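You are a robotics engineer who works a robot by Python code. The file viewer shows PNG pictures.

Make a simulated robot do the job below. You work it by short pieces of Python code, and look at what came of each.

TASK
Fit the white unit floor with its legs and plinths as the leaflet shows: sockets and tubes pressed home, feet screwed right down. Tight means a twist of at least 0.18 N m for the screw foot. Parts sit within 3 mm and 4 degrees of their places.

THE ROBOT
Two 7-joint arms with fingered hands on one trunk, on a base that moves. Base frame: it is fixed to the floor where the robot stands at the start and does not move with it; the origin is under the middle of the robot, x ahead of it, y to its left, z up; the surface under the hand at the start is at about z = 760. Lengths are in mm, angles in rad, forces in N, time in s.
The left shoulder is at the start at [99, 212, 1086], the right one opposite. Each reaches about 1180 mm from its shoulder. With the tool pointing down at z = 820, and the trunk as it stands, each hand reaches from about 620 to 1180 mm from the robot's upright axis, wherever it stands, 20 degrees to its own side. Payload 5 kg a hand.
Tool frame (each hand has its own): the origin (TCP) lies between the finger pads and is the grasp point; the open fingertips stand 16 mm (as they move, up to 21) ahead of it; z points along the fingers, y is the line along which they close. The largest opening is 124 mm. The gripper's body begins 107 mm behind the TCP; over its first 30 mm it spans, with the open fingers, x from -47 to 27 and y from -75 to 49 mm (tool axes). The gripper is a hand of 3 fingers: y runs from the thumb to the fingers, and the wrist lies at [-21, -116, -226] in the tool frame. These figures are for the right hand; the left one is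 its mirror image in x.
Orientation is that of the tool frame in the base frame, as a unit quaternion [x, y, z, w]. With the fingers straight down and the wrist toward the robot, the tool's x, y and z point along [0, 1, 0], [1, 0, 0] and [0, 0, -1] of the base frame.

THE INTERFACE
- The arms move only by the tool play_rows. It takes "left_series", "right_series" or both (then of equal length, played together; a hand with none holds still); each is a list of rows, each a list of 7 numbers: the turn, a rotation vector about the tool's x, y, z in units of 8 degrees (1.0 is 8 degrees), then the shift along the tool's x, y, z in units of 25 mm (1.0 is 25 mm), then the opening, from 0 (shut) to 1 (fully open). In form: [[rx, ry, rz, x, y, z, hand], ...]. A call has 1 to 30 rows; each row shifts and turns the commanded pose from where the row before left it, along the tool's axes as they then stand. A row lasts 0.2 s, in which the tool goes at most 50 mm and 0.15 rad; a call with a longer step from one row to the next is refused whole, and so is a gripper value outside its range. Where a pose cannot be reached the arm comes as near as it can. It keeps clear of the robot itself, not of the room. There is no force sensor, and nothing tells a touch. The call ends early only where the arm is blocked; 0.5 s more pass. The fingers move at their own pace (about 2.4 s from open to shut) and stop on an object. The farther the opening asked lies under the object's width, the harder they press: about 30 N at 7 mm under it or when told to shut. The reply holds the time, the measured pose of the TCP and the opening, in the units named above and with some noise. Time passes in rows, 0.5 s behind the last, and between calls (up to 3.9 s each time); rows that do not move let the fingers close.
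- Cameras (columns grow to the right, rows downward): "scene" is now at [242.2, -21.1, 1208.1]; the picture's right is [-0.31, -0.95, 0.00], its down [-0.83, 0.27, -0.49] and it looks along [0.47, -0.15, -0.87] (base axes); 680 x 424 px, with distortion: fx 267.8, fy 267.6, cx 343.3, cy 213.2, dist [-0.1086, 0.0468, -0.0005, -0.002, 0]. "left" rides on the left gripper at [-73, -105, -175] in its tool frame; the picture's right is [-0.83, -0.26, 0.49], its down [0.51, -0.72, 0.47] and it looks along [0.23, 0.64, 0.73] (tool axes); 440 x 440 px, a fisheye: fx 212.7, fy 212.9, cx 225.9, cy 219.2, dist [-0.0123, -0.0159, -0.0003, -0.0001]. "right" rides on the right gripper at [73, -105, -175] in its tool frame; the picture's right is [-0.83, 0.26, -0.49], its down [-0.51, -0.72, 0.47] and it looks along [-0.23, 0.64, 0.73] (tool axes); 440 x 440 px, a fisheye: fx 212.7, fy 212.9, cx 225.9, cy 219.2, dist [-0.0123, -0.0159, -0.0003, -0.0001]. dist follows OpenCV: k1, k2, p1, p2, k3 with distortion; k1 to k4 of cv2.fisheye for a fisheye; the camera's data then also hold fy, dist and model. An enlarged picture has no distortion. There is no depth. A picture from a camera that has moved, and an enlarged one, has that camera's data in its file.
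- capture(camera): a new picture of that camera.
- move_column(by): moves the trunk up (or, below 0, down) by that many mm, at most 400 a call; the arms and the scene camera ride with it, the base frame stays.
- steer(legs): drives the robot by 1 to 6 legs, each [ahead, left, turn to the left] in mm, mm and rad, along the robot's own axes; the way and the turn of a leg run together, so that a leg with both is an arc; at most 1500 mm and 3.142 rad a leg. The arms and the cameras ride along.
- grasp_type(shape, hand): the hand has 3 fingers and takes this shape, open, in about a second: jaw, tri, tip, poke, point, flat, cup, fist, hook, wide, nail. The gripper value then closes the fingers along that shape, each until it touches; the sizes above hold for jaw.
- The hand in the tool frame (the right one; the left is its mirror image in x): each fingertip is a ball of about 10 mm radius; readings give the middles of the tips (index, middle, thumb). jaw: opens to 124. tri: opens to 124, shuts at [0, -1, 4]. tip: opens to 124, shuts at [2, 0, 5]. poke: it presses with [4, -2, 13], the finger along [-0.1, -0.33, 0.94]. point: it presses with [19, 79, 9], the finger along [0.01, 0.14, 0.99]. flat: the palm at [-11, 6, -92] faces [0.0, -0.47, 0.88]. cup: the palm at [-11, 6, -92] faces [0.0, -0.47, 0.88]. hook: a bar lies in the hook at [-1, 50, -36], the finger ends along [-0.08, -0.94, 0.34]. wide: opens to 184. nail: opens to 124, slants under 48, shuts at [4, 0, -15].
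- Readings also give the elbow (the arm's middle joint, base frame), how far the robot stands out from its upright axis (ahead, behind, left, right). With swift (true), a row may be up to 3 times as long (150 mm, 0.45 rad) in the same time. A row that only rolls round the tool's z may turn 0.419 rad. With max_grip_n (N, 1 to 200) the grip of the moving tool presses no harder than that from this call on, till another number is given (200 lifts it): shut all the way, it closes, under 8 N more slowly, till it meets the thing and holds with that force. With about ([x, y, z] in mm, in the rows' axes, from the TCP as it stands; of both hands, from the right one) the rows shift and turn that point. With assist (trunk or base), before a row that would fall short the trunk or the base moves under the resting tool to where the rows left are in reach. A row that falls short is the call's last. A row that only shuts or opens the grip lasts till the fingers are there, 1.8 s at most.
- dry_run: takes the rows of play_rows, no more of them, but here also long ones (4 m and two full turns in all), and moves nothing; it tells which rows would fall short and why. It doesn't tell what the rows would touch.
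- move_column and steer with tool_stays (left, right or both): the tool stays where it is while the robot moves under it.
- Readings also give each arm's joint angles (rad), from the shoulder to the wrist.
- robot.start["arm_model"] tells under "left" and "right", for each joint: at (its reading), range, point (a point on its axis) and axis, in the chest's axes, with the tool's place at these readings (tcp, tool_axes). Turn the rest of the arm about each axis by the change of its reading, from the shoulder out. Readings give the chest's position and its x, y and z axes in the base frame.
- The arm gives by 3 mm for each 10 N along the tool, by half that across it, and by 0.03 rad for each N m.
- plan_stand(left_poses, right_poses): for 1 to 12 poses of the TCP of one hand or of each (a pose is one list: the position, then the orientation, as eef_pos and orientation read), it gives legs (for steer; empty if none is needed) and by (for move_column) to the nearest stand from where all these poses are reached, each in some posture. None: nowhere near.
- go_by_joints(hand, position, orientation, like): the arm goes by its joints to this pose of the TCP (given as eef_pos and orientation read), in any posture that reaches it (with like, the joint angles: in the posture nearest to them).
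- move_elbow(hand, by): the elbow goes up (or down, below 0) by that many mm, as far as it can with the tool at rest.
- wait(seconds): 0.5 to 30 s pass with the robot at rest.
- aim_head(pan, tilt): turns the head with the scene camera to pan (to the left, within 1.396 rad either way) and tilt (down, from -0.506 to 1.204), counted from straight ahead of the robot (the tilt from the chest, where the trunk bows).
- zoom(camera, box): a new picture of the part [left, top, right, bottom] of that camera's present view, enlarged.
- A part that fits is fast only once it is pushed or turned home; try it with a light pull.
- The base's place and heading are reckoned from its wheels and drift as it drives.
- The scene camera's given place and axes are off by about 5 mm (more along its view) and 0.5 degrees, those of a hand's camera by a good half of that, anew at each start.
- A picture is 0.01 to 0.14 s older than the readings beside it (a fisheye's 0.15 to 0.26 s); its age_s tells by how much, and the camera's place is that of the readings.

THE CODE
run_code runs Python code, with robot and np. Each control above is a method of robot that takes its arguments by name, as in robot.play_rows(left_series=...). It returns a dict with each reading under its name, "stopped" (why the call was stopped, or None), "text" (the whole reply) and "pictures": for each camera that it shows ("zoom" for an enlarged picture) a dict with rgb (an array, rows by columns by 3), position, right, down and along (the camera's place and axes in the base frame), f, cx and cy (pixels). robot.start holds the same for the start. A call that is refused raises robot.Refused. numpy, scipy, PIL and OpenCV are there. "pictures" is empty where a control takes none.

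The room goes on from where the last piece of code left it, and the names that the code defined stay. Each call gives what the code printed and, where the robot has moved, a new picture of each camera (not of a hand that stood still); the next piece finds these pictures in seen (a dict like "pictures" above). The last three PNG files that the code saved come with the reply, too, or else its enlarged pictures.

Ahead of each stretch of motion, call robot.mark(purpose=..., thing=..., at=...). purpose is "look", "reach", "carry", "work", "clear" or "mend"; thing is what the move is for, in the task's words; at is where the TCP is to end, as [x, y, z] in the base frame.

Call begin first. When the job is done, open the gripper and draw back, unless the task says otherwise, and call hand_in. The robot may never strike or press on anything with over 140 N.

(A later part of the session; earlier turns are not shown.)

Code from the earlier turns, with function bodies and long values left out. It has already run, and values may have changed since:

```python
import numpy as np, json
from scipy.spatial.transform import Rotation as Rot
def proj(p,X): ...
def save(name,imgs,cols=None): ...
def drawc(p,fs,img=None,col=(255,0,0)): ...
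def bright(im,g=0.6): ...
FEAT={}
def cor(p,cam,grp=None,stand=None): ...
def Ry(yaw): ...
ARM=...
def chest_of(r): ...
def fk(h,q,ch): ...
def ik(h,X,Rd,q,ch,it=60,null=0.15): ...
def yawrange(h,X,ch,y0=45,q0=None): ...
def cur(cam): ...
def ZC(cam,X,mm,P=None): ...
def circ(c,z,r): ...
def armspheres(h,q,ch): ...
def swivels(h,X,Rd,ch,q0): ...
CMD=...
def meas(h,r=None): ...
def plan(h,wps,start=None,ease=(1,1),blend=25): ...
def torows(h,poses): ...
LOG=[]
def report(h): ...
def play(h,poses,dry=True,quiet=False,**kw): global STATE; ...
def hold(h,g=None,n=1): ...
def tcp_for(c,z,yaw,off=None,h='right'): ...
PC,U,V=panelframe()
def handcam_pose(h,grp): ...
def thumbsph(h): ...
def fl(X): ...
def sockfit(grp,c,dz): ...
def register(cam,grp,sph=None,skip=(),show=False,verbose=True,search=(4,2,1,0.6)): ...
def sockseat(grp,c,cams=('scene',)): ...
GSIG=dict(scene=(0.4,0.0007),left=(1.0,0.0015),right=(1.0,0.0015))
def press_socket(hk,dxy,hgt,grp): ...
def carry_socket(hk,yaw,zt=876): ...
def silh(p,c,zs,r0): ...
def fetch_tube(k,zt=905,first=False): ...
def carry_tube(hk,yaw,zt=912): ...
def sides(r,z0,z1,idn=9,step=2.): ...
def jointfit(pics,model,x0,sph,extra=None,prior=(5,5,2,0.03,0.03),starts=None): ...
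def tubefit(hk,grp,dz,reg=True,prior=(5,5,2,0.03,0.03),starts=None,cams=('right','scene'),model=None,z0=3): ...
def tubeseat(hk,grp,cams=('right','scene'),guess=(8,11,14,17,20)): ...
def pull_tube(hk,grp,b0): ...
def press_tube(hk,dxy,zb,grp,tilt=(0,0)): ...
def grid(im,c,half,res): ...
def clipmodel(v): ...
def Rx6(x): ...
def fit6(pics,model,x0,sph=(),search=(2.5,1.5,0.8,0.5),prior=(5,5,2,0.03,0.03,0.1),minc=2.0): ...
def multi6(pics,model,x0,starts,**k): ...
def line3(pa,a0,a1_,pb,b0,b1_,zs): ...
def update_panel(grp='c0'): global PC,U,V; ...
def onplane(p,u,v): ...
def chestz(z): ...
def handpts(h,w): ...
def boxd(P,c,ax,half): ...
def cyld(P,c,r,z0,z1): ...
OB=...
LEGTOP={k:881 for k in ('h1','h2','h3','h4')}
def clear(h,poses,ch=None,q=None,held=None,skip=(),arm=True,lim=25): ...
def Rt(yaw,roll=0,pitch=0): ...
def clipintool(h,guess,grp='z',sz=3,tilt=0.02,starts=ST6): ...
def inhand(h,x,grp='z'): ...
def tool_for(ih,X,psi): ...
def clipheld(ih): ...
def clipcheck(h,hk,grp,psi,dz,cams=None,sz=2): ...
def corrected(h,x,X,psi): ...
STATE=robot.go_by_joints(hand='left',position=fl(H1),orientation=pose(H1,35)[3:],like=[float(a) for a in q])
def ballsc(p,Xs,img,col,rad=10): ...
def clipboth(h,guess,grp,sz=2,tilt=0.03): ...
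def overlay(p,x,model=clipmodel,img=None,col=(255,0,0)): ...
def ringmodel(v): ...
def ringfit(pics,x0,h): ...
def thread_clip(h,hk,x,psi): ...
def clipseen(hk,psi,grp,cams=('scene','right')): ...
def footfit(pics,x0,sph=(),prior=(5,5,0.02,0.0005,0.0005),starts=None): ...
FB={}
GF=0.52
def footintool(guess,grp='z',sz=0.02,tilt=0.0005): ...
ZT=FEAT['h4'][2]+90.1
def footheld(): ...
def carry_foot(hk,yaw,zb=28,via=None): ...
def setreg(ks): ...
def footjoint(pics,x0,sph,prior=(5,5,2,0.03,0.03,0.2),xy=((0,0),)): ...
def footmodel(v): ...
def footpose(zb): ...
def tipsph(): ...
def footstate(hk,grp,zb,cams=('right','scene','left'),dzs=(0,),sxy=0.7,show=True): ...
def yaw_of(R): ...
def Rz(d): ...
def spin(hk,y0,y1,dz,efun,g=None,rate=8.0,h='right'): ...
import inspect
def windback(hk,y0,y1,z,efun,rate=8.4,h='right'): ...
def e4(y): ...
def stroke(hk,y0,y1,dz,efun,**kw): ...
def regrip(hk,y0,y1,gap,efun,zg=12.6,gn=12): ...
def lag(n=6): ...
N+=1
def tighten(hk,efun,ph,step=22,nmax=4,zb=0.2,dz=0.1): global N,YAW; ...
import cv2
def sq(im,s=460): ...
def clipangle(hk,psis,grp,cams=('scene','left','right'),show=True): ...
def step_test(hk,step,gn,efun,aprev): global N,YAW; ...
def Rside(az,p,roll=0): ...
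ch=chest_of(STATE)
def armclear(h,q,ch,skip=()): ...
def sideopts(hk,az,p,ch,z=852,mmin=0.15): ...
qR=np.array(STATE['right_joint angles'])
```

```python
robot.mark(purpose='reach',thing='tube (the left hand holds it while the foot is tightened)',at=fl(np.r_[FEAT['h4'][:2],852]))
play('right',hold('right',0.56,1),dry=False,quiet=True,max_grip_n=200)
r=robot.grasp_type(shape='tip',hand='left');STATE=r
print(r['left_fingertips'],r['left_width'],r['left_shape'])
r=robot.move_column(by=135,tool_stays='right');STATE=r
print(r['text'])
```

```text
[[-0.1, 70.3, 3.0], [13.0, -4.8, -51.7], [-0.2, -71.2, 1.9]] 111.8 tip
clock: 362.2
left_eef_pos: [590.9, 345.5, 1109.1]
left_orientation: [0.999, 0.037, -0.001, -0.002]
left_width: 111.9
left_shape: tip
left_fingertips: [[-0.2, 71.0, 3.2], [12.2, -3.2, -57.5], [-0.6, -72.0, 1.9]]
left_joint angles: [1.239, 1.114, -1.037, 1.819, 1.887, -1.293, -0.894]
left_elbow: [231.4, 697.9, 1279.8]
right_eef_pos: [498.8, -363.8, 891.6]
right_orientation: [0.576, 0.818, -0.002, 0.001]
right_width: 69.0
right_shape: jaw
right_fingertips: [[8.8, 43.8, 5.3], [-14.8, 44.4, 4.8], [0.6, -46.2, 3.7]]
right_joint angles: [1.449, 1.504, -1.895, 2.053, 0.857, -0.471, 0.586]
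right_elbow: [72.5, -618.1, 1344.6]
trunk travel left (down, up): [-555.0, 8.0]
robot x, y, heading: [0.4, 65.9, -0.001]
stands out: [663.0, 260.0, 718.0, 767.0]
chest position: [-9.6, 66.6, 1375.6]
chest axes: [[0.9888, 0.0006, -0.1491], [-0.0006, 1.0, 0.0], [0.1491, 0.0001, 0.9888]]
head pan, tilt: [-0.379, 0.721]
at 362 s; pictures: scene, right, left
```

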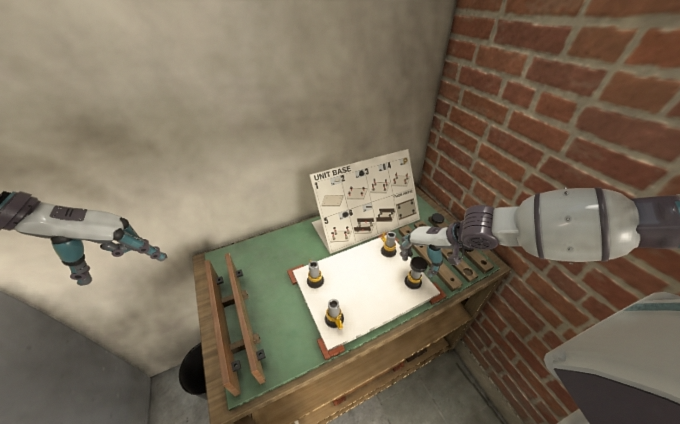

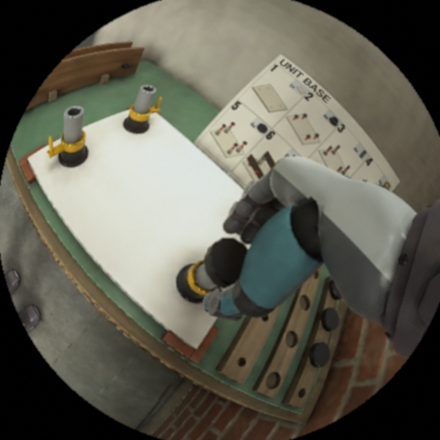

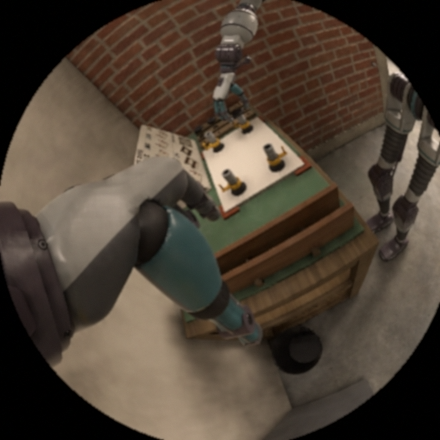

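```python
CMD['left']=[CMD['left'][0]+[0,0,135],CMD['left'][1],1.0]
report('left');report('right')
_handpts=handpts
LSHAPE='tip'
def handpts(h,w):
    L,r=_handpts(h,w)
    if h=='left' and LSHAPE=='tip':
        L=L.copy();r=r.copy();yt=w/2+10
        a=np.array([-1,yt,3.]);b=np.array([-7,0.55*yt+34,-45.])
        L[0]=a
        for i,s in enumerate(np.linspace(0.3,1,4)): L[1+i]=a*(1-s)+b*s
        L[8:13]=[[12,-3,-57],[13,12,-46],[14,26,-42],[15,38,-46],[16,44,-56]];r[8:13]=[10,13,13,14,14]
    return L,r
def pinsph(hk,psi):
    d=np.array([np.cos(np.radians(psi)),np.sin(np.radians(psi)),0]);c=FEAT[hk]
    return np.array([c+41.5*d+[0,0,z] for z in (31,36,41,46,51,56,60.5)]),np.array([8,3.6,3.6,3.6,3.6,3.6,3.0])
def handgap(XL,RL,wL,XR,RR,wR):
    A,ra=handpts('left',wL);B,rb=handpts('right',wR);A=XL+A@RL.T;B=XR+B@RR.T
    D=np.linalg.norm(A[:,None]-B[None],axis=2)-ra[:,None]-rb[None];i,j=np.unravel_index(D.argmin(),D.shape);return D.min(),i,j
def discgap(hk,XL,RL,wL,gap=0):
    A,ra=handpts('left',wL);A=XL+A@RL.T;c=FEAT[hk];dr=np.maximum(np.linalg.norm(A[:,:2]-c[:2],axis=1)-26.6,0);dz=np.maximum(np.abs(A[:,2]-(ZT+gap+7))-7,0);return (np.hypot(dr,dz)-ra).min()
def ringgap(hk,XL,RL,wL):
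    A,ra=handpts('left',wL);A=XL+A@RL.T;c=FEAT[hk];dr=np.maximum(np.linalg.norm(A[:,:2]-c[:2],axis=1)-22.1,0);dz=np.maximum(A[:,2]-(c[2]+41),0);return (np.hypot(dr,dz)-ra).min()
def pingap(hk,psi,XL,RL,wL):
    A,ra=handpts('left',wL);A=XL+A@RL.T;B,rb=pinsph(hk,psi);return (np.linalg.norm(A[:,None]-B[None],axis=2)-ra[:,None]-rb[None]).min()
def sidetcp(hk,az,p,z): 
    R=Rside(az,p);return np.r_[FEAT[hk][:2],z]-R@np.array([0,0,3.5]),R
for az,p,z in [(-70,30,850),(-70,25,850),(-70,20,850)]:
    X,R=sidetcp('h4',az,p,z)
    print(az,p,z,'disc %.1f ring %.1f pin %.1f'%(discgap('h4',X,R,29),ringgap('h4',X,R,29),pingap('h4',-33,X,R,48)))
    print('  ',[(y,round(handgap(X,R,29,tcp_for(FEAT['h4'],894,y),Ry(y),43)[0])) for y in range(-110,200,15)])
```

```text
left t 362.2 tcp [ 590.9  345.5 1109.1] meas-cmd [ 0.9  0.5 -0.9] rot [ 0.22  0.12 -0.26] w 111.9 tips [[-0.2, 71.0, 3.2], [12.2, -3.2, -57.5], [-0.6, -72.0, 1.9]]
   q [1.239, 1.114, -1.037, 1.819, 1.887, -1.293, -0.894] elbow [231.4, 697.9, 1279.8] chest [-9.6, 66.6, 1375.6] stopped None
right t 362.2 tcp [ 498.8 -363.8  891.6] meas-cmd [ 0.03 -0.17 -2.45] rot [-0.25  0.04 -0.3 ] w 69.0 tips [[8.8, 43.8, 5.3], [-14.8, 44.4, 4.8], [0.6, -46.2, 3.7]]
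   q [1.449, 1.504, -1.895, 2.053, 0.857, -0.471, 0.586] elbow [72.5, -618.1, 1344.6] chest [-9.6, 66.6, 1375.6] stopped None
-70 30 850 disc 6.9 ring 8.3 pin 21.0
   [(-110, 3), (-95, 7), (-80, 10), (-65, 11), (-50, 15), (-35, 10), (-20, 7), (-5, 6), (10, 3), (25, 0), (40, -1), (55, 2), (70, -1), (85, -1), (100, 4), (115, 7), (130, 5), (145, 3), (160, 5), (175, 4), (190, 3)]
-70 25 850 disc 8.7 ring 8.3 pin 21.1
   [(-110, 5), (-95, 9), (-80, 14), (-65, 15), (-50, 18), (-35, 12), (-20, 9), (-5, 8), (10, 5), (25, 2), (40, 2), (55, 4), (70, 1), (85, 2), (100, 6), (115, 11), (130, 7), (145, 6), (160, 7), (175, 6), (190, 6)]
-70 20 850 disc 10.2 ring 8.3 pin 21.2
   [(-110, 7), (-95, 11), (-80, 16), (-65, 19), (-50, 19), (-35, 14), (-20, 11), (-5, 10), (10, 7), (25, 4), (40, 4), (55, 6), (70, 4), (85, 4), (100, 8), (115, 13), (130, 9), (145, 8), (160, 9), (175, 9), (190, 8)]
at 362 s; pictures: none, as the robot has not moved
```

```python
def play2(pl,pr,dry=True,quiet=False,**kw):
    global STATE
    n=max(len(pl),len(pr));pl=list(pl)+[tuple(pl[-1]) if pl else tuple(CMD['left'])]*(n-len(pl));pr=list(pr)+[tuple(pr[-1]) if pr else tuple(CMD['right'])]*(n-len(pr))
    for k in range(0,n,30):
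        a,b=pl[k:k+30],pr[k:k+30];rows=dict(left_series=torows('left',a),right_series=torows('right',b))
        if dry:
            d=robot.dry_run(**rows)
            if 'every row is in reach' not in d['text']: print(d['text']);raise RuntimeError('dry run short')
        r=robot.play_rows(**rows,**kw);STATE=r;CMD['left']=list(a[-1]);CMD['right']=list(b[-1])
        LOG.append(('both',b[-1],{x:y for x,y in r.items() if x!='pictures'}))
        if r['stopped']:
            print(r['text'])
            for h,pp in (('left',a),('right',b)): p,R=meas(h);CMD[h]=[p,R,pp[-1][2]]
            raise RuntimeError('stopped')
    if not quiet: report('left');report('right')
    return r
ch=chest_of(STATE)
XS,RS=sidetcp('h4',-70,24,850);hov=XS-70*RS[:,2]+[0,0,6]
mid=np.array([500,-90,1010.])
pl=plan('left',[(mid,Rside(-82,36),0.42,42),(hov,RS,0.42,24)],blend=60);print(len(pl))
q=clear('left',pl,lim=70)
for X,R,g in pl[10::4]+pl[-1:]+[(XS,RS,0)]:
    qs=swivels('left',X,R,ch,q);o=sorted([(round(fk('left',x,ch)[2][3][2]),round(armclear('left',x,ch,skip=('h4',))[0])) for x in qs]);print(X.round(),o[::2],'worst',min(x[1] for x in o))
d=robot.dry_run(left_series=torows('left',pl));print(d['text'])
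full=plan('left',[(XS,RS,0.42,1000)],start=(hov,RS,0.42))
d=robot.dry_run(left_series=torows('left',pl[1::2]+pl[-1:]+[(XS,RS,0.3)]));print(d['text'])
```

```text
26
clear {'cabinet': (65.7, 0, 'arm', 41), 'h2': (56.1, 22, 'hand', 24), 'h4': (36.0, 25, 'hand', 16)} margin 0.27 ikerr 0.0 q end [ 0.21 -0.04 -0.99  1.72 -0.68 -0.72  2.04] elbow [ 56.44 227.01 897.88]
[ 525.   33. 1038.] [(901, 88), (905, 95), (913, 105), (924, 119), (958, 146), (1001, 178), (1049, 208), (1097, 180), (1142, 150), (1184, 128), (1223, 111), (1259, 98), (1294, 90), (1328, 86), (1360, 87), (1391, 93), (1423, 105), (1456, 128)] worst 86
[ 502.  -85. 1007.] [(894, 124), (897, 115), (904, 107), (914, 102), (927, 99), (959, 103), (999, 115), (1042, 132), (1089, 154), (1138, 166), (1189, 158), (1243, 165), (1298, 186)] worst 99
[ 491. -170.  964.] [(893, 135), (896, 145), (902, 104), (911, 93), (922, 82), (935, 72), (969, 62), (1009, 69), (1055, 89), (1107, 115), (1162, 144)] worst 62
[ 482. -252.  916.] [(895, 130), (896, 130), (900, 130), (906, 130), (915, 79), (926, 61), (957, 33), (996, 26), (1043, 44), (1095, 79)] worst 26
[ 476. -304.  886.] [(898, 126), (899, 132), (903, 132), (910, 88), (920, 72), (932, 52), (964, 23), (1005, 18)] worst 17
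[ 498. -364.  851.] [(910, 95), (912, 89), (917, 80), (925, 69), (949, 37), (983, 17)] worst 17
every row is in reach
left fingertips at the last pose, as now bent (base frame): [[542.0, -282.0, 886.0], [451.0, -251.0, 898.0], [407.0, -329.0, 886.0]]
every row is in reach
left fingertips at the last pose, as now bent (base frame): [[564.0, -342.0, 851.0], [473.0, -311.0, 864.0], [429.0, -390.0, 852.0]]
at 364 s; pictures: scene
```

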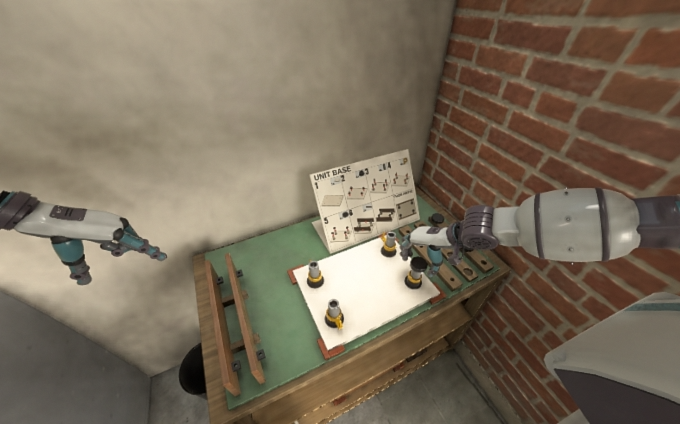

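```python
e0=lambda y:np.zeros(3)
pr=[(X,R,0.56) for X,R,g in windback('h4',20,-18,895.3,e0,rate=5)]
robot.mark(purpose='reach',thing='tube (the left hand holds it while the foot is tightened)',at=fl(XS))
play2(pl+pl[-1:]*2,pr);YAW=-18
```

```text
left t 370.1 tcp [ 473.9 -303.8  886.8] meas-cmd [-2.58  0.15  0.9 ] rot [-0.39 -0.06 -0.39] w 52.2 tips [[1.7, 34.7, 5.3], [12.2, -3.2, -57.5], [-0.4, -36.3, 3.1]]
   q [0.208, -0.038, -1.0, 1.724, -0.682, -0.71, 2.049] elbow [56.0, 229.3, 895.2] chest [-9.3, 66.9, 1375.2] stopped None
right t 370.1 tcp [ 500.8 -364.9  894.3] meas-cmd [-0.43 -0.43 -1.  ] rot [-0.19 -0.13  0.02] w 69.0 tips [[8.8, 43.8, 5.3], [-14.8, 44.4, 4.8], [0.6, -46.2, 3.7]]
   q [1.351, 1.44, -1.812, 2.171, 0.412, -0.958, 1.543] elbow [96.0, -617.7, 1328.9] chest [-9.3, 66.9, 1375.2] stopped None
at 370 s; pictures: scene, right, left
```

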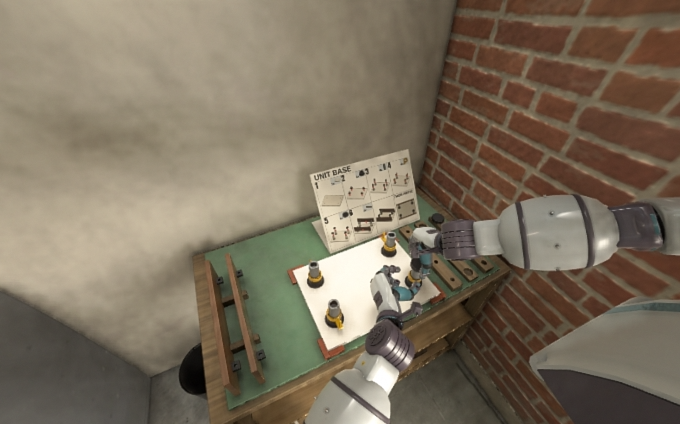

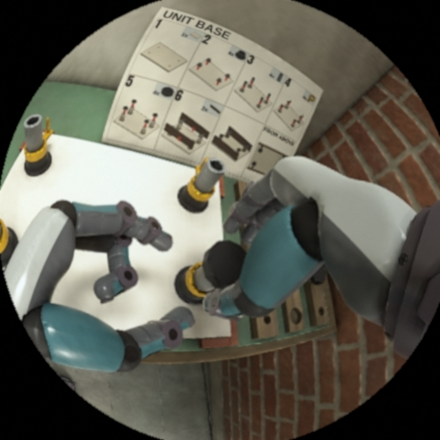

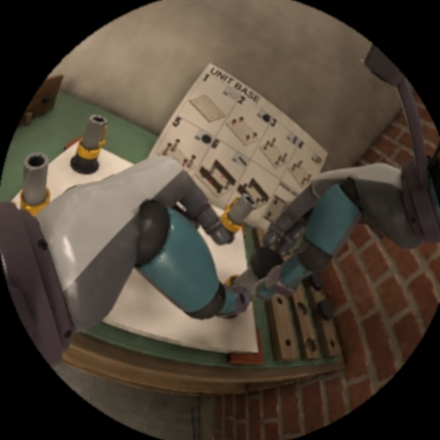

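```python
setreg(['h1','h2','h3'])
for cam in ('scene','left','right'):
    try: register(cam,'t1')
    except Exception as e: print(cam,'ERR',e)
for h in ('left','right'):
    pt,Rt_=handcam_pose(h,'t1');print(h,'true-cmd',pt-CMD[h][0],np.degrees(Rot.from_matrix(Rt_@CMD[h][1].T).as_rotvec()))
def tipdots(p,h,grp,im):
    pt,Rt_=handcam_pose(h,grp)
    for t in STATE[h+'_fingertips']:
        X=pt+Rt_@np.array(t);u,v=proj(p,X);d=np.linalg.norm(X-p['position']);cv2.circle(im,(int(round(u)),int(round(v))),int(round(p['f']*10/d)),(0,255,0),1)
ims=[]
for cam in ('scene','right'):
    p=cor(ZC(cam,np.array([488,-335,875.]),190),cam,'t1');im=np.ascontiguousarray(bright(p['rgb']) if 'bright' in globals() else p['rgb'])
    for h in ('left','right'): tipdots(p,h,'t1',im)
    ims.append(sq(im,640))
save('a.png',ims,2)
```

```text
reg scene [-0.29  0.01  0.58] [-0.01 -0.02 -0.07] n 362 inl 0.87 {0: (87, -0.01), 1: (45, 0.02), 2: (49, -0.1), 3: (74, -0.01), 4: (36, -0.22), 5: (35, -0.21), 6: (36, -0.12)}
reg left [0.25 0.33 1.5 ] [ 0.06  0.08 -0.18] n 225 inl 0.91 {0: (21, -0.13), 1: (52, 0.01), 2: (42, 0.12), 3: (22, 0.02), 4: (25, -0.02), 6: (29, 0.07), 22: (34, -0.24)}
reg right [ 1.21 -0.    0.63] [0.19 0.05 0.01] n 142 inl 0.99 {0: (60, -0.03), 1: (28, -0.03), 2: (18, 0.01), 6: (36, -0.09)}
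left true-cmd [-1.39 -1.41  0.92] [-0.45 -0.33 -0.33]
right true-cmd [ 0.08 -0.21 -0.83] [-0.19 -0.28  0.07]
at 370 s; pictures: a.png
```

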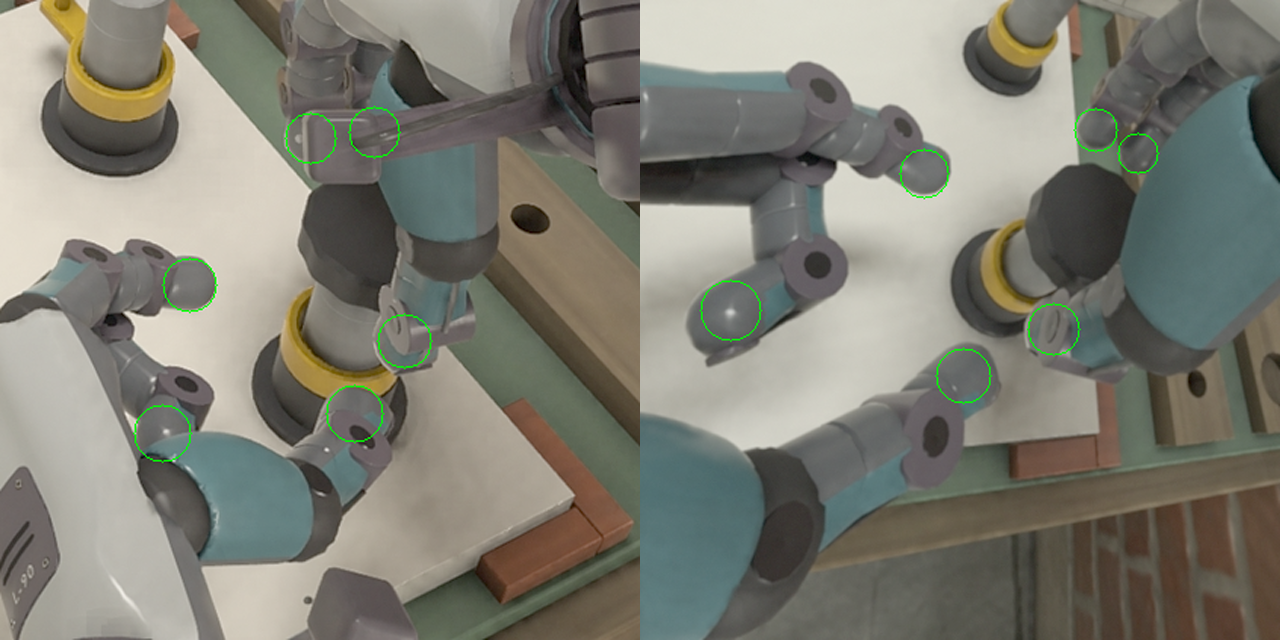

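```python
def handpts(h,w):
    L,r=_handpts(h,w)
    if h=='left' and LSHAPE=='tip':
        L=L.copy();r=r.copy();yt=w/2+10
        a=np.array([0,yt,4.]);b=np.array([-6,0.55*yt+34,-45.])
        L[0]=a
        for i,s in enumerate(np.linspace(0.3,1,4)): L[1+i]=a*(1-s)+b*s
        L[8:13]=[[12,-3,-57],[13,13,-39],[14,26,-41],[15,38,-46],[16,44,-56]];r[8:13]=[11,13,13,14,14]
    return L,r
eL=np.array([-1.5,-1.2,0.7])
XS,RS=sidetcp('h4',-70,24,848.5);XSc=XS-eL;hd=np.r_[RS[:2,2],0]/np.linalg.norm(RS[:2,2])
pl=plan('left',[(XSc-42*hd+[0,0,6],None,0.38,14),(XSc,None,0.38,10)],blend=14)
XR=tcp_for(FEAT['h4'],894.5,-18)
print([round(handgap(X+eL,R,g*124,XR,Ry(-18),43)[0]) for X,R,g in pl],[round(ringgap('h4',X+eL,R,g*124)) for X,R,g in pl],[round(discgap('h4',X+eL,R,g*124)) for X,R,g in pl])
d=robot.dry_run(left_series=torows('left',pl));print(d['text'])
robot.mark(purpose='reach',thing='screw foot',at=fl(CMD['right'][0]))
play('right',hold('right',0.0,3),dry=False,max_grip_n=10)
robot.mark(purpose='reach',thing='tube (the left hand holds it while the foot is tightened)',at=fl(XSc))
play('left',pl+pl[-1:])
ims=[]
for cam in ('scene','right'):
    register(cam,'t2')
register('left','t2')
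for h in ('left','right'):
    pt,Rt_=handcam_pose(h,'t2');print(h,'true-cmd',pt-CMD[h][0],'axis in tool',Rt_.T@(np.r_[FEAT['h4'][:2],pt[2]]-pt))
for cam in ('scene','right','left'):
    p=cor(ZC(cam,np.r_[FEAT['h4'][:2],860.],150),cam,'t2');im=np.ascontiguousarray(bright(p['rgb']))
    for h in ('left','right'): tipdots(p,h,'t2',im)
    ims.append(sq(im,460))
save('a.png',ims,3)
```

```text
[19, 19, 20, 19, 16, 15, 14, 14] [56, 43, 31, 24, 18, 14, 11, 10] [31, 26, 25, 24, 21, 17, 15, 15]
every row is in reach
left fingertips at the last pose, as now bent (base frame): [[532.0, -355.0, 848.0], [474.0, -310.0, 862.0], [463.0, -378.0, 849.0]]
right t 372.0 tcp [ 500.7 -365.1  894.5] meas-cmd [-0.53 -0.63 -0.8 ] rot [-0.21 -0.29  0.02] w 41.7 tips [[7.8, 28.9, 4.3], [-16.3, 29.3, 5.7], [-0.7, -36.1, 4.5]]
   q [1.351, 1.44, -1.812, 2.171, 0.41, -0.958, 1.545] elbow [96.0, -617.7, 1328.9] chest [-9.2, 66.6, 1375.2] stopped None
left t 374.1 tcp [ 498.  -362.5  849.1] meas-cmd [-1.85  0.35 -0.12] rot [-0.39 -0.06 -0.39] w 44.9 tips [[-0.6, 33.1, 4.8], [12.2, -3.2, -57.5], [0.4, -34.2, 3.5]]
   q [0.44, -0.063, -1.216, 1.496, -0.759, -0.789, 2.407] elbow [157.3, 214.8, 921.0] chest [-7.9, 66.2, 1374.6] stopped None
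reg scene [-0.28  0.08  0.51] [-0.01 -0.02 -0.06] n 348 inl 0.89 {0: (88, -0.01), 1: (37, 0.01), 2: (45, -0.11), 3: (74, -0.01), 4: (36, -0.23), 5: (34, -0.21), 6: (34, -0.12)}
reg right [0.66 0.18 0.88] [ 0.16  0.02 -0.04] n 136 inl 0.99 {0: (60, 0.04), 1: (27, -0.03), 2: (13, -0.02), 6: (36, -0.09)}
reg left [0.46 0.85 1.76] [ 0.03  0.09 -0.2 ] n 146 inl 0.96 {0: (48, -0.01), 1: (27, 0.0), 2: (22, 0.09), 6: (28, 0.03), 22: (21, -0.05)}
left true-cmd [-1.78 -0.54 -0.35] axis in tool [-1.57  0.06  3.59]
right true-cmd [-0.19 -0.05 -1.46] axis in tool [-2.9  -0.74  0.  ]
at 374 s; pictures: scene, right, left, a.png
```

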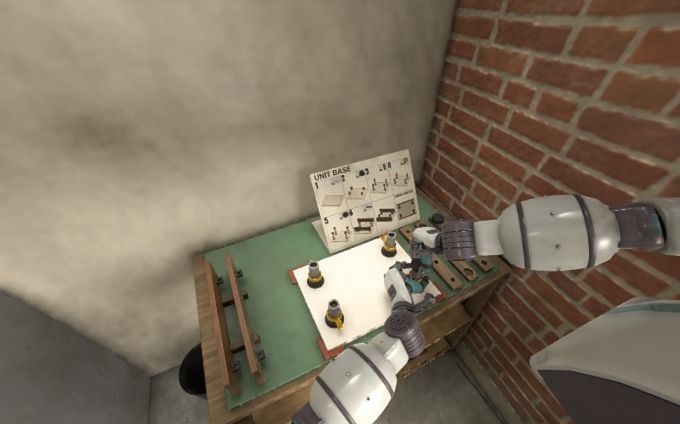

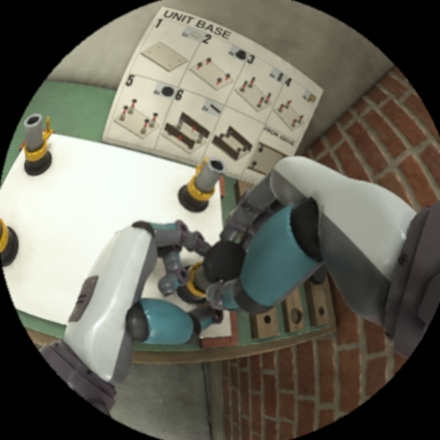

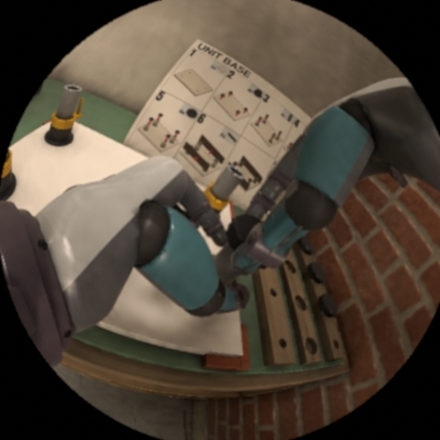

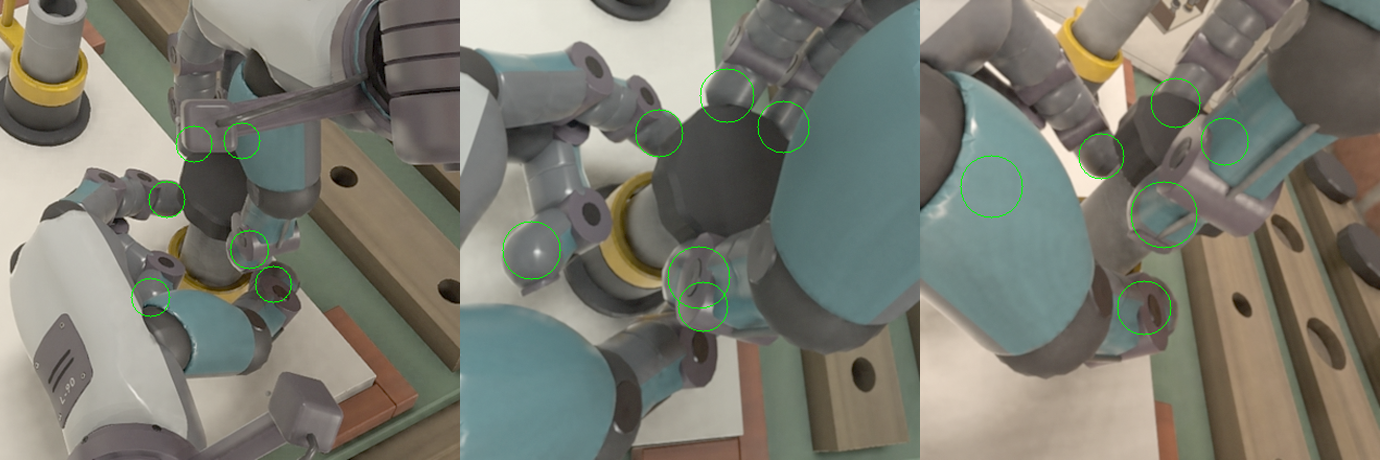

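```python
play('left',hold('left',0.0,5),dry=False,max_grip_n=200)
def tipsph():
    S=[]
    pm,Rm_=meas('right');S+=thumbsph('right')+[(pm+Rm_@np.array(t),10.5) for t in STATE['right_fingertips'][:2]]
    pm,Rm_=meas('left')
    if np.linalg.norm(pm[:2]-PC[:2])<300 and LSHAPE=='tip':
        L,r=handpts('left',STATE['left_width']);S+=[(pm+Rm_@a,b*0.9) for a,b in zip(L[:24],r[:24])]
    return S
y=footstate('h4','s%d'%N,0.8,cams=('right','scene'));N+=1;ph=np.degrees(y[5])%30
stroke('h4',YAW,YAW-20,0.1,e0);YAW-=20
report('left')
y=footstate('h4','s%d'%N,0.8,cams=('right','scene'));N+=1;p=np.degrees(y[5])%30;print('moved',(ph-p+4)%30-4);ph=p
```

```text
left t 376.6 tcp [ 497.3 -363.7  847.2] meas-cmd [-2.55 -0.85 -2.02] rot [-0.1   0.36 -0.43] w 24.2 tips [[-10.1, 22.0, 6.2], [13.0, -2.4, -71.3], [-1.8, -23.5, 2.9]]
   q [0.44, -0.061, -1.215, 1.494, -0.75, -0.791, 2.405] elbow [158.3, 215.2, 918.1] chest [-7.9, 65.9, 1374.4] stopped None
foot off [-2.86  0.62] gap 1.24 tilt [-0.34 -1.79] phase 4.1 144 [89, 69]
   in tool [-2.67 -2.49 11.91] phase in tool 8.0 tool-cmd [-1.53 -0.14 -1.39] [-0.2  -0.41  0.05]
right t 377.9 tcp [ 501.  -363.5  895.5] meas-cmd [-1.    1.74  0.3 ] rot [-0.11 -0.31  0.36] w 42.3 tips [[8.3, 27.9, 4.8], [-15.0, 28.9, 4.7], [-2.6, -36.5, 3.7]]
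   q [1.375, 1.367, -1.82, 2.187, 0.443, -1.239, 1.854] elbow [131.3, -608.0, 1317.6] chest [-7.2, 65.6, 1373.3] stopped None
left t 377.9 tcp [ 497.3 -363.2  848.7] meas-cmd [-2.55 -0.35 -0.52] rot [-0.28  0.22 -0.76] w 23.8 tips [[-8.1, 21.4, 6.6], [13.0, -2.4, -71.3], [-0.7, -22.7, 2.3]]
   q [0.445, -0.061, -1.216, 1.499, -0.745, -0.787, 2.398] elbow [158.3, 217.0, 918.2] chest [-7.2, 65.6, 1373.3] stopped None
foot off [-2.03  0.4 ] gap 0.78 tilt [-0.63 -2.17] phase 21.2 129 [94, 72]
   in tool [-4.27 -1.54 12.43] phase in tool 1.3 tool-cmd [-0.82  1.07 -1.23] [-0.16 -0.22  0.5 ]
moved 12.835066180851321
at 378 s; pictures: scene, right, left, a.png
```

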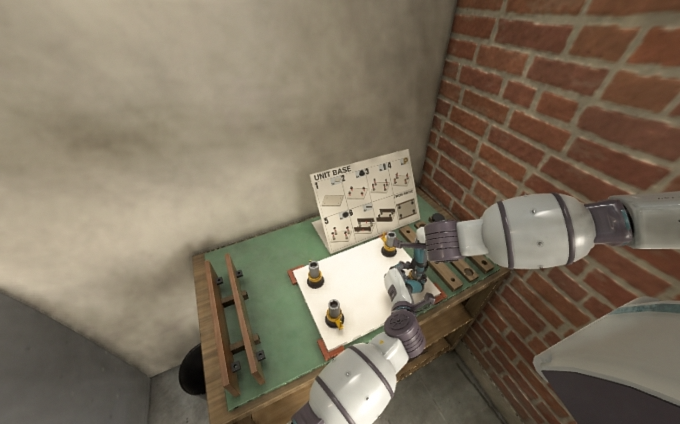

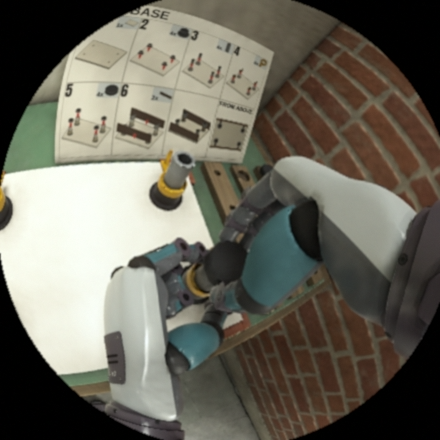

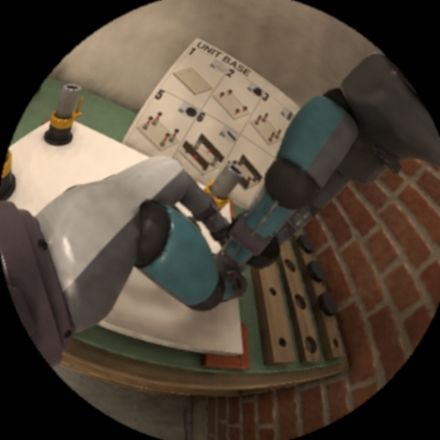

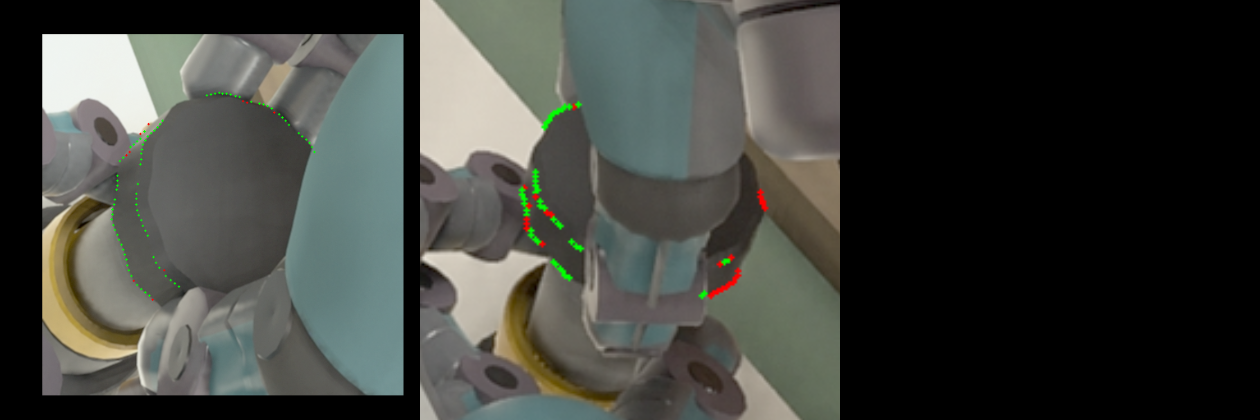

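```python
def camlag(grp):
    setreg([k for k in ('h1','h2','h3','h4') if LEGTOP[k]<885]);o={}
    for h in ('left','right'):
        try:
            register(h,grp,verbose=False);pt,Rt_=handcam_pose(h,grp);o[h]=np.degrees(Rot.from_matrix(Rt_@CMD[h][1].T).as_rotvec());print(' ',h,'cam: true-cmd',pt-CMD[h][0],'rot',o[h])
        except Exception as e: print(h,'no registration')
    return o
pt,Rt_=handcam_pose('left','t2') ; print('now');camlag('t3')
ps=hold('right',0.0,2)+spin('h4',YAW,YAW-20,0.05,e0,rate=5)
robot.mark(purpose='work',thing='screw foot',at=fl(ps[-1][0]))
play('right',ps,max_grip_n=18);YAW-=20
report('left');camlag('t4')
y=footstate('h4','s%d'%N,0.8,cams=('right','scene'));N+=1;p=np.degrees(y[5])%30;print('moved',(ph-p+4)%30-4);ph=p
```

```text
now
  left cam: true-cmd [-3.13 -0.82 -0.54] rot [-0.36  0.15 -0.85]
  right cam: true-cmd [-0.82  1.07 -1.22] rot [-0.16 -0.22  0.5 ]
right t 379.8 tcp [ 502.  -364.9  894.9] meas-cmd [-0.47  1.32 -0.25] rot [ 0.14 -0.08  0.88] w 40.9 tips [[8.4, 28.5, 5.1], [-15.0, 28.9, 4.7], [-1.8, -37.1, 4.2]]
   q [1.347, 1.283, -1.763, 2.159, 0.557, -1.482, 2.115] elbow [168.1, -594.9, 1302.2] chest [-7.2, 65.9, 1373.4] stopped None
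left t 379.8 tcp [ 496.7 -365.9  849.8] meas-cmd [-3.15 -3.05  0.58] rot [-0.23 -0.43 -1.31] w 24.1 tips [[-3.9, 22.0, 5.2], [13.0, -2.4, -71.3], [-2.3, -22.2, 2.8]]
   q [0.45, -0.059, -1.22, 1.496, -0.749, -0.775, 2.4] elbow [162.7, 217.5, 921.5] chest [-7.2, 65.9, 1373.4] stopped None
  left cam: true-cmd [-1.3 -3.7  2.5] rot [-0.39 -0.52 -1.37]
  right cam: true-cmd [ 0.52  1.25 -0.9 ] rot [ 0.05 -0.15  0.93]
foot off [-0.64  1.16] gap 1.45 tilt [-0.17  3.14] phase 28.5 92 [60, 50]
   in tool [-4.04 -1.5  12.03] phase in tool 4.4 tool-cmd [ 0.51  1.25 -0.91] [ 0.05 -0.15  0.93]
moved 22.695883150626766
at 380 s; pictures: scene, right, a.png
```

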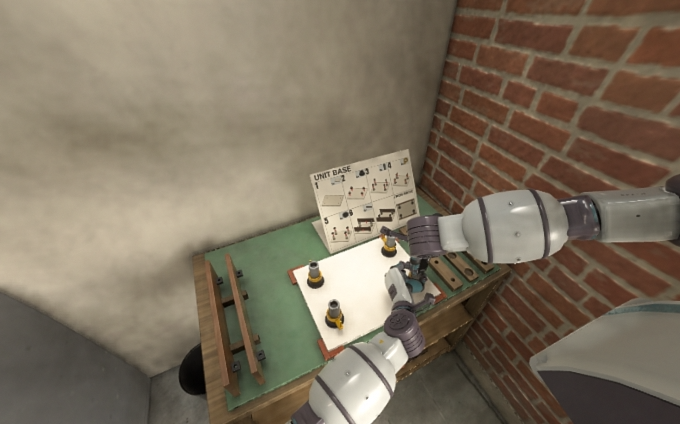

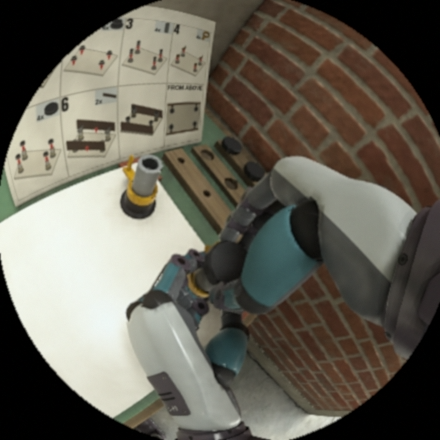

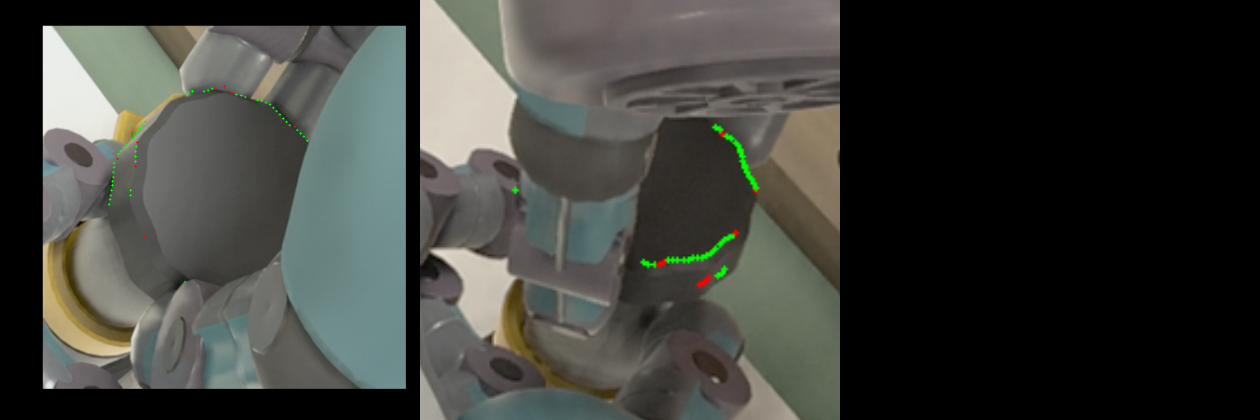

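```python
WAIT3=np.array([540,-200,928.]);RW3=Rside(-58,24)
robot.mark(purpose='clear',thing='tube',at=fl(WAIT3))
play2(hold('left',0.40,1),hold('right',GF,1),dry=False,quiet=True,max_grip_n=200)
X0=CMD['left'][0]
pl=plan('left',[(X0-42*hd+[0,0,6],None,None,14),(X0-85*hd+[15,0,42],None,None,24),(WAIT3,RW3,None,26)],blend=20)
pr=hold('right',GF,5)+windback('h4',YAW,105,895.3,e0,rate=8.3)
n=max(len(pl),len(pr));PL=pl+pl[-1:]*(n-len(pl))
print(len(pl),len(pr),[round(handgap(a[0],a[1],50,b[0],b[1],65)[0]) for a,b in zip(PL,pr)])
clear('left',pl,lim=40)
assert min(handgap(a[0],a[1],50,b[0],b[1],65)[0] for a,b in zip(PL,pr))>8
play2(pl,pr+pr[-1:]);YAW=105
y=footstate('h4','s%d'%N,0.8,cams=('right','scene'));N+=1
a3=clipangle('h4',np.arange(-70,-25,4.),'s%d'%N,cams=('scene','right','left'));N+=1
```

```text
11 26 [18, 23, 22, 20, 14, 15, 26, 48, 62, 61, 68, 79, 93, 104, 96, 88, 81, 75, 69, 65, 62, 62, 64, 62, 62, 62]
clear {'h4': (-3.4, 0, 'hand', 16)} margin 0.35 ikerr 0.0 q end [ 0.36  0.12 -1.04  1.87 -0.68 -0.99  2.24] elbow [124.35 302.19 904.31]
left t 387.0 tcp [ 538.8 -199.4  930.6] meas-cmd [-1.2  0.6  2.6] rot [-0.29  0.09 -0.42] w 48.8 tips [[-0.7, 34.4, 5.1], [12.9, -4.0, -56.6], [0.5, -35.7, 4.0]]
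   q [0.464, 0.176, -1.154, 1.88, -0.644, -1.061, 2.358] elbow [173.0, 329.6, 920.6] chest [-7.2, 67.2, 1375.4] stopped None
right t 387.0 tcp [ 495.8 -366.   893.3] meas-cmd [-0.52  0.96 -2.  ] rot [ 0.01 -0.11 -0.05] w 64.6 tips [[9.7, 40.8, 5.5], [-16.1, 42.4, 5.4], [0.3, -42.6, 4.2]]
   q [1.482, 1.29, -1.813, 1.656, 2.176, -1.115, -1.763] elbow [170.3, -593.8, 1321.6] chest [-7.2, 67.2, 1375.4] stopped None
foot off [0.23 0.91] gap -0.48 tilt [-0.97 -2.12] phase 28.0 126 [45, 124]
   in tool [-2.89 -2.28 13.47] phase in tool 16.8 tool-cmd [-0.05  2.22 -1.55] [ 0.23 -0.14 -0.12]
h4 clip off [ 0.39  0.78 28.42] psi -50.71 161 [81, 50, 89]
at 387 s; pictures: scene, right, left, a.png, b.png
```

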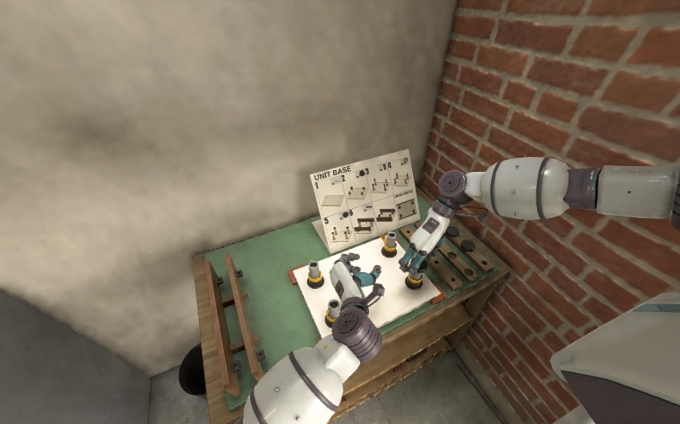

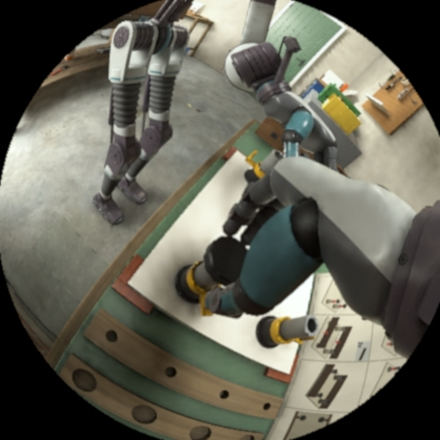

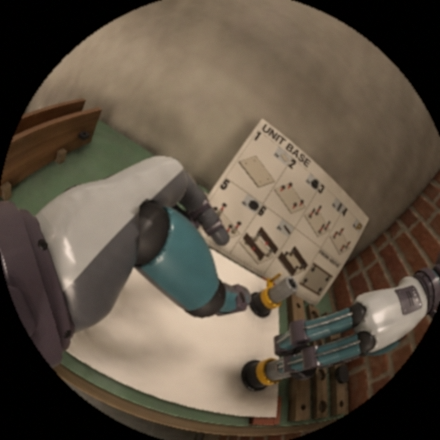

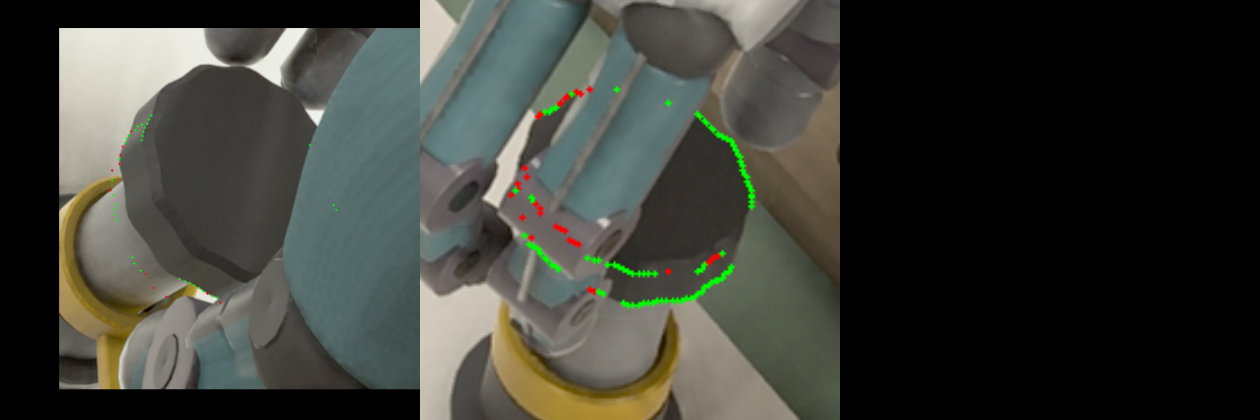

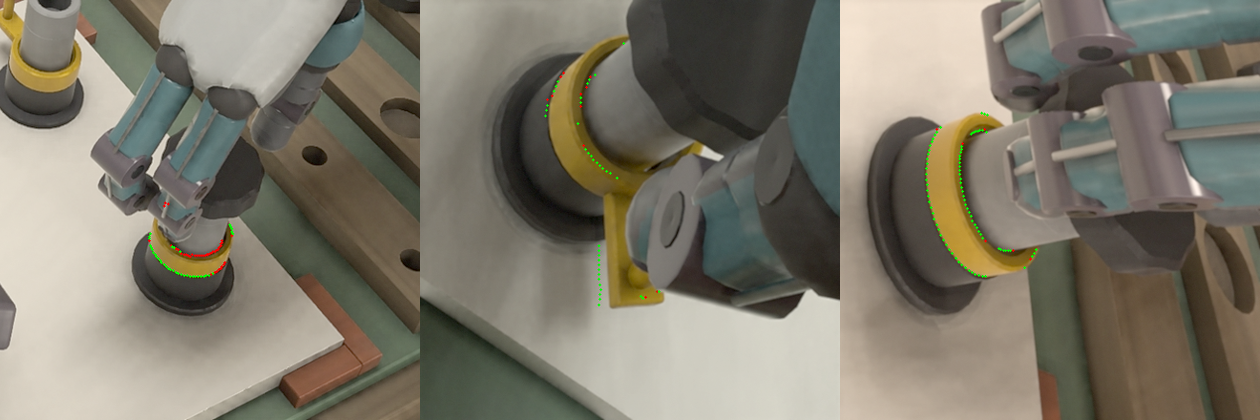

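```python
setreg(['h1','h2','h3'])
register('right','u1',show=True)
pt,Rt_=handcam_pose('right','u1');print('true-cmd',pt-CMD['right'][0])
p=cor(ZC('right',FEAT['h4']+[0,0,70],130),'right','u1');im=np.ascontiguousarray(bright(p['rgb']))
c=FEAT['h4']
for z,r in [(104,26.2),(90.1,26.2),(41,22),(28,22),(4,26)]: drawc(p,circ(c,c[2]+z,r),im,(0,255,0))
save('a.png',[sq(im,640)],1)
```

```text
reg right [1.86 0.41 1.49] [0.06 0.16 0.07] n 53 inl 0.58 {0: (16, 0.07), 1: (12, -0.04), 2: (12, -0.18), 3: (6, 0.07), 5: (4, -0.14), 6: (3, -0.36)}
true-cmd [-0.04  1.76 -1.44]
at 387 s; pictures: reg.png, a.png
```

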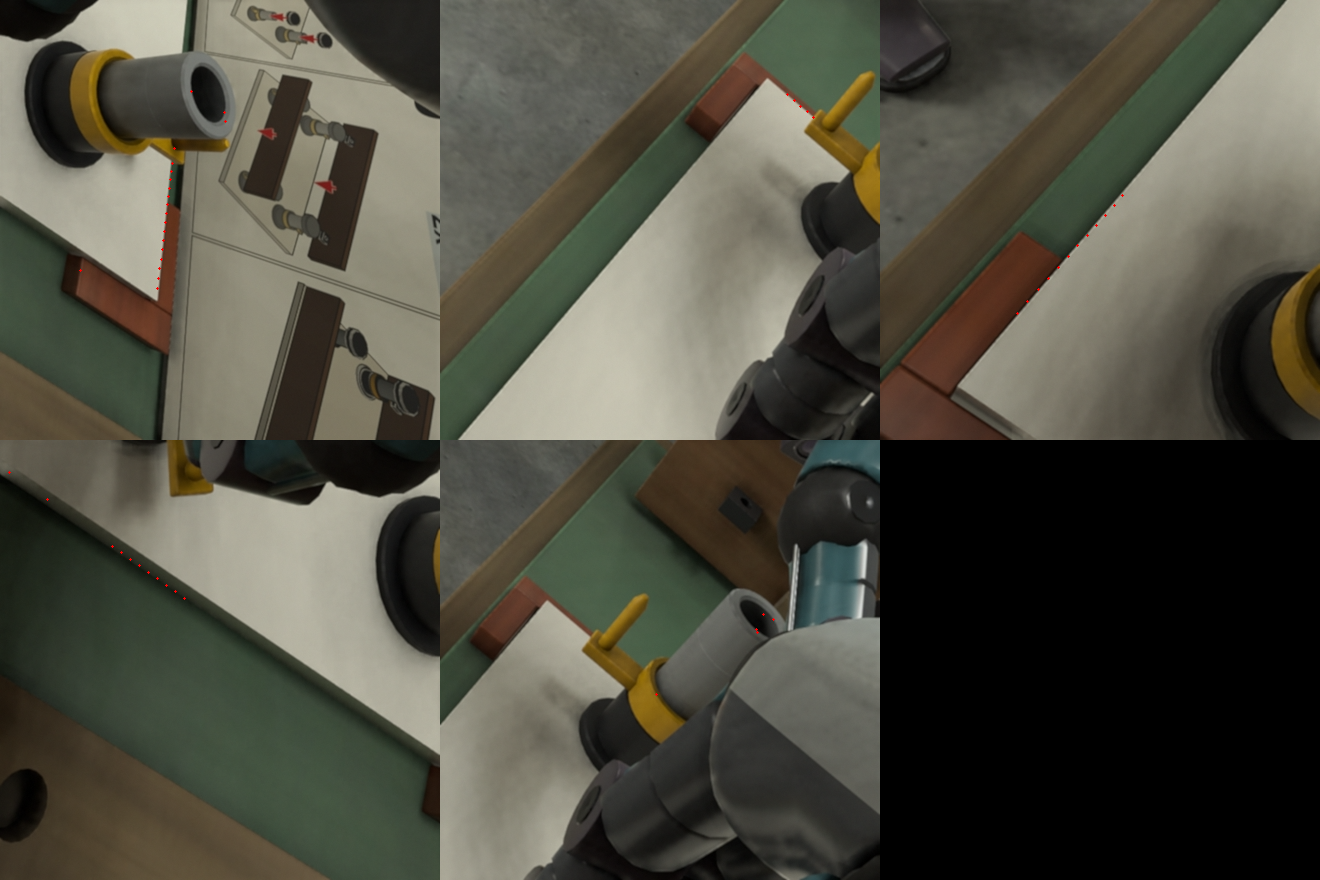

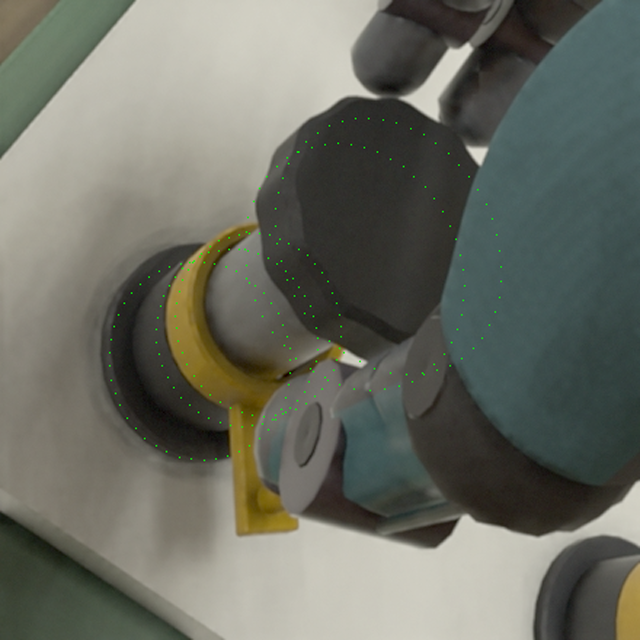

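```python
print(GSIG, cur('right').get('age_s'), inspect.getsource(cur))
register('right','u2',search=(12,8,5,3,2,1,0.6))
pt,Rt_=handcam_pose('right','u2');print('true-cmd',pt-CMD['right'][0],np.degrees(Rot.from_matrix(Rt_@CMD['right'][1].T).as_rotvec()))
register('scene','u2');register('left','u2')
ims=[]
for cam in ('right','scene','left'):
    p=cor(ZC(cam,FEAT['h4']+[0,0,80],130),cam,'u2');im=np.ascontiguousarray(bright(p['rgb']))
    for z,r in [(104,26.2),(90.1,26.2),(41,22),(4,26)]: drawc(p,circ(c,c[2]+z,r),im,(0,255,0))
    tipdots(p,'right','u2',im);ims.append(sq(im,460))
save('a.png',ims,3)
```

```text
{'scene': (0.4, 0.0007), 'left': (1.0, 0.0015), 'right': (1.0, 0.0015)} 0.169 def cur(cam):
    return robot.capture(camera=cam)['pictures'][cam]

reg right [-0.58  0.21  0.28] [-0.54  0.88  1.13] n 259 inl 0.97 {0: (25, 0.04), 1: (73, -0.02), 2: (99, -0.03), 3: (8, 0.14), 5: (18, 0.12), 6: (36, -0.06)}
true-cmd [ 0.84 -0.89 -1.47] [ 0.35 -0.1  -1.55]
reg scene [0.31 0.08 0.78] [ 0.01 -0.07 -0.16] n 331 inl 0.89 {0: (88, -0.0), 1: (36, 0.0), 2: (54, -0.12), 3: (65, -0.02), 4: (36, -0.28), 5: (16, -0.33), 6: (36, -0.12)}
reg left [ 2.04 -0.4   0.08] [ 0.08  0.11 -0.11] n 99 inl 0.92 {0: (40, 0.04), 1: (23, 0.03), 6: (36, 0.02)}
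at 387 s; pictures: a.png
```

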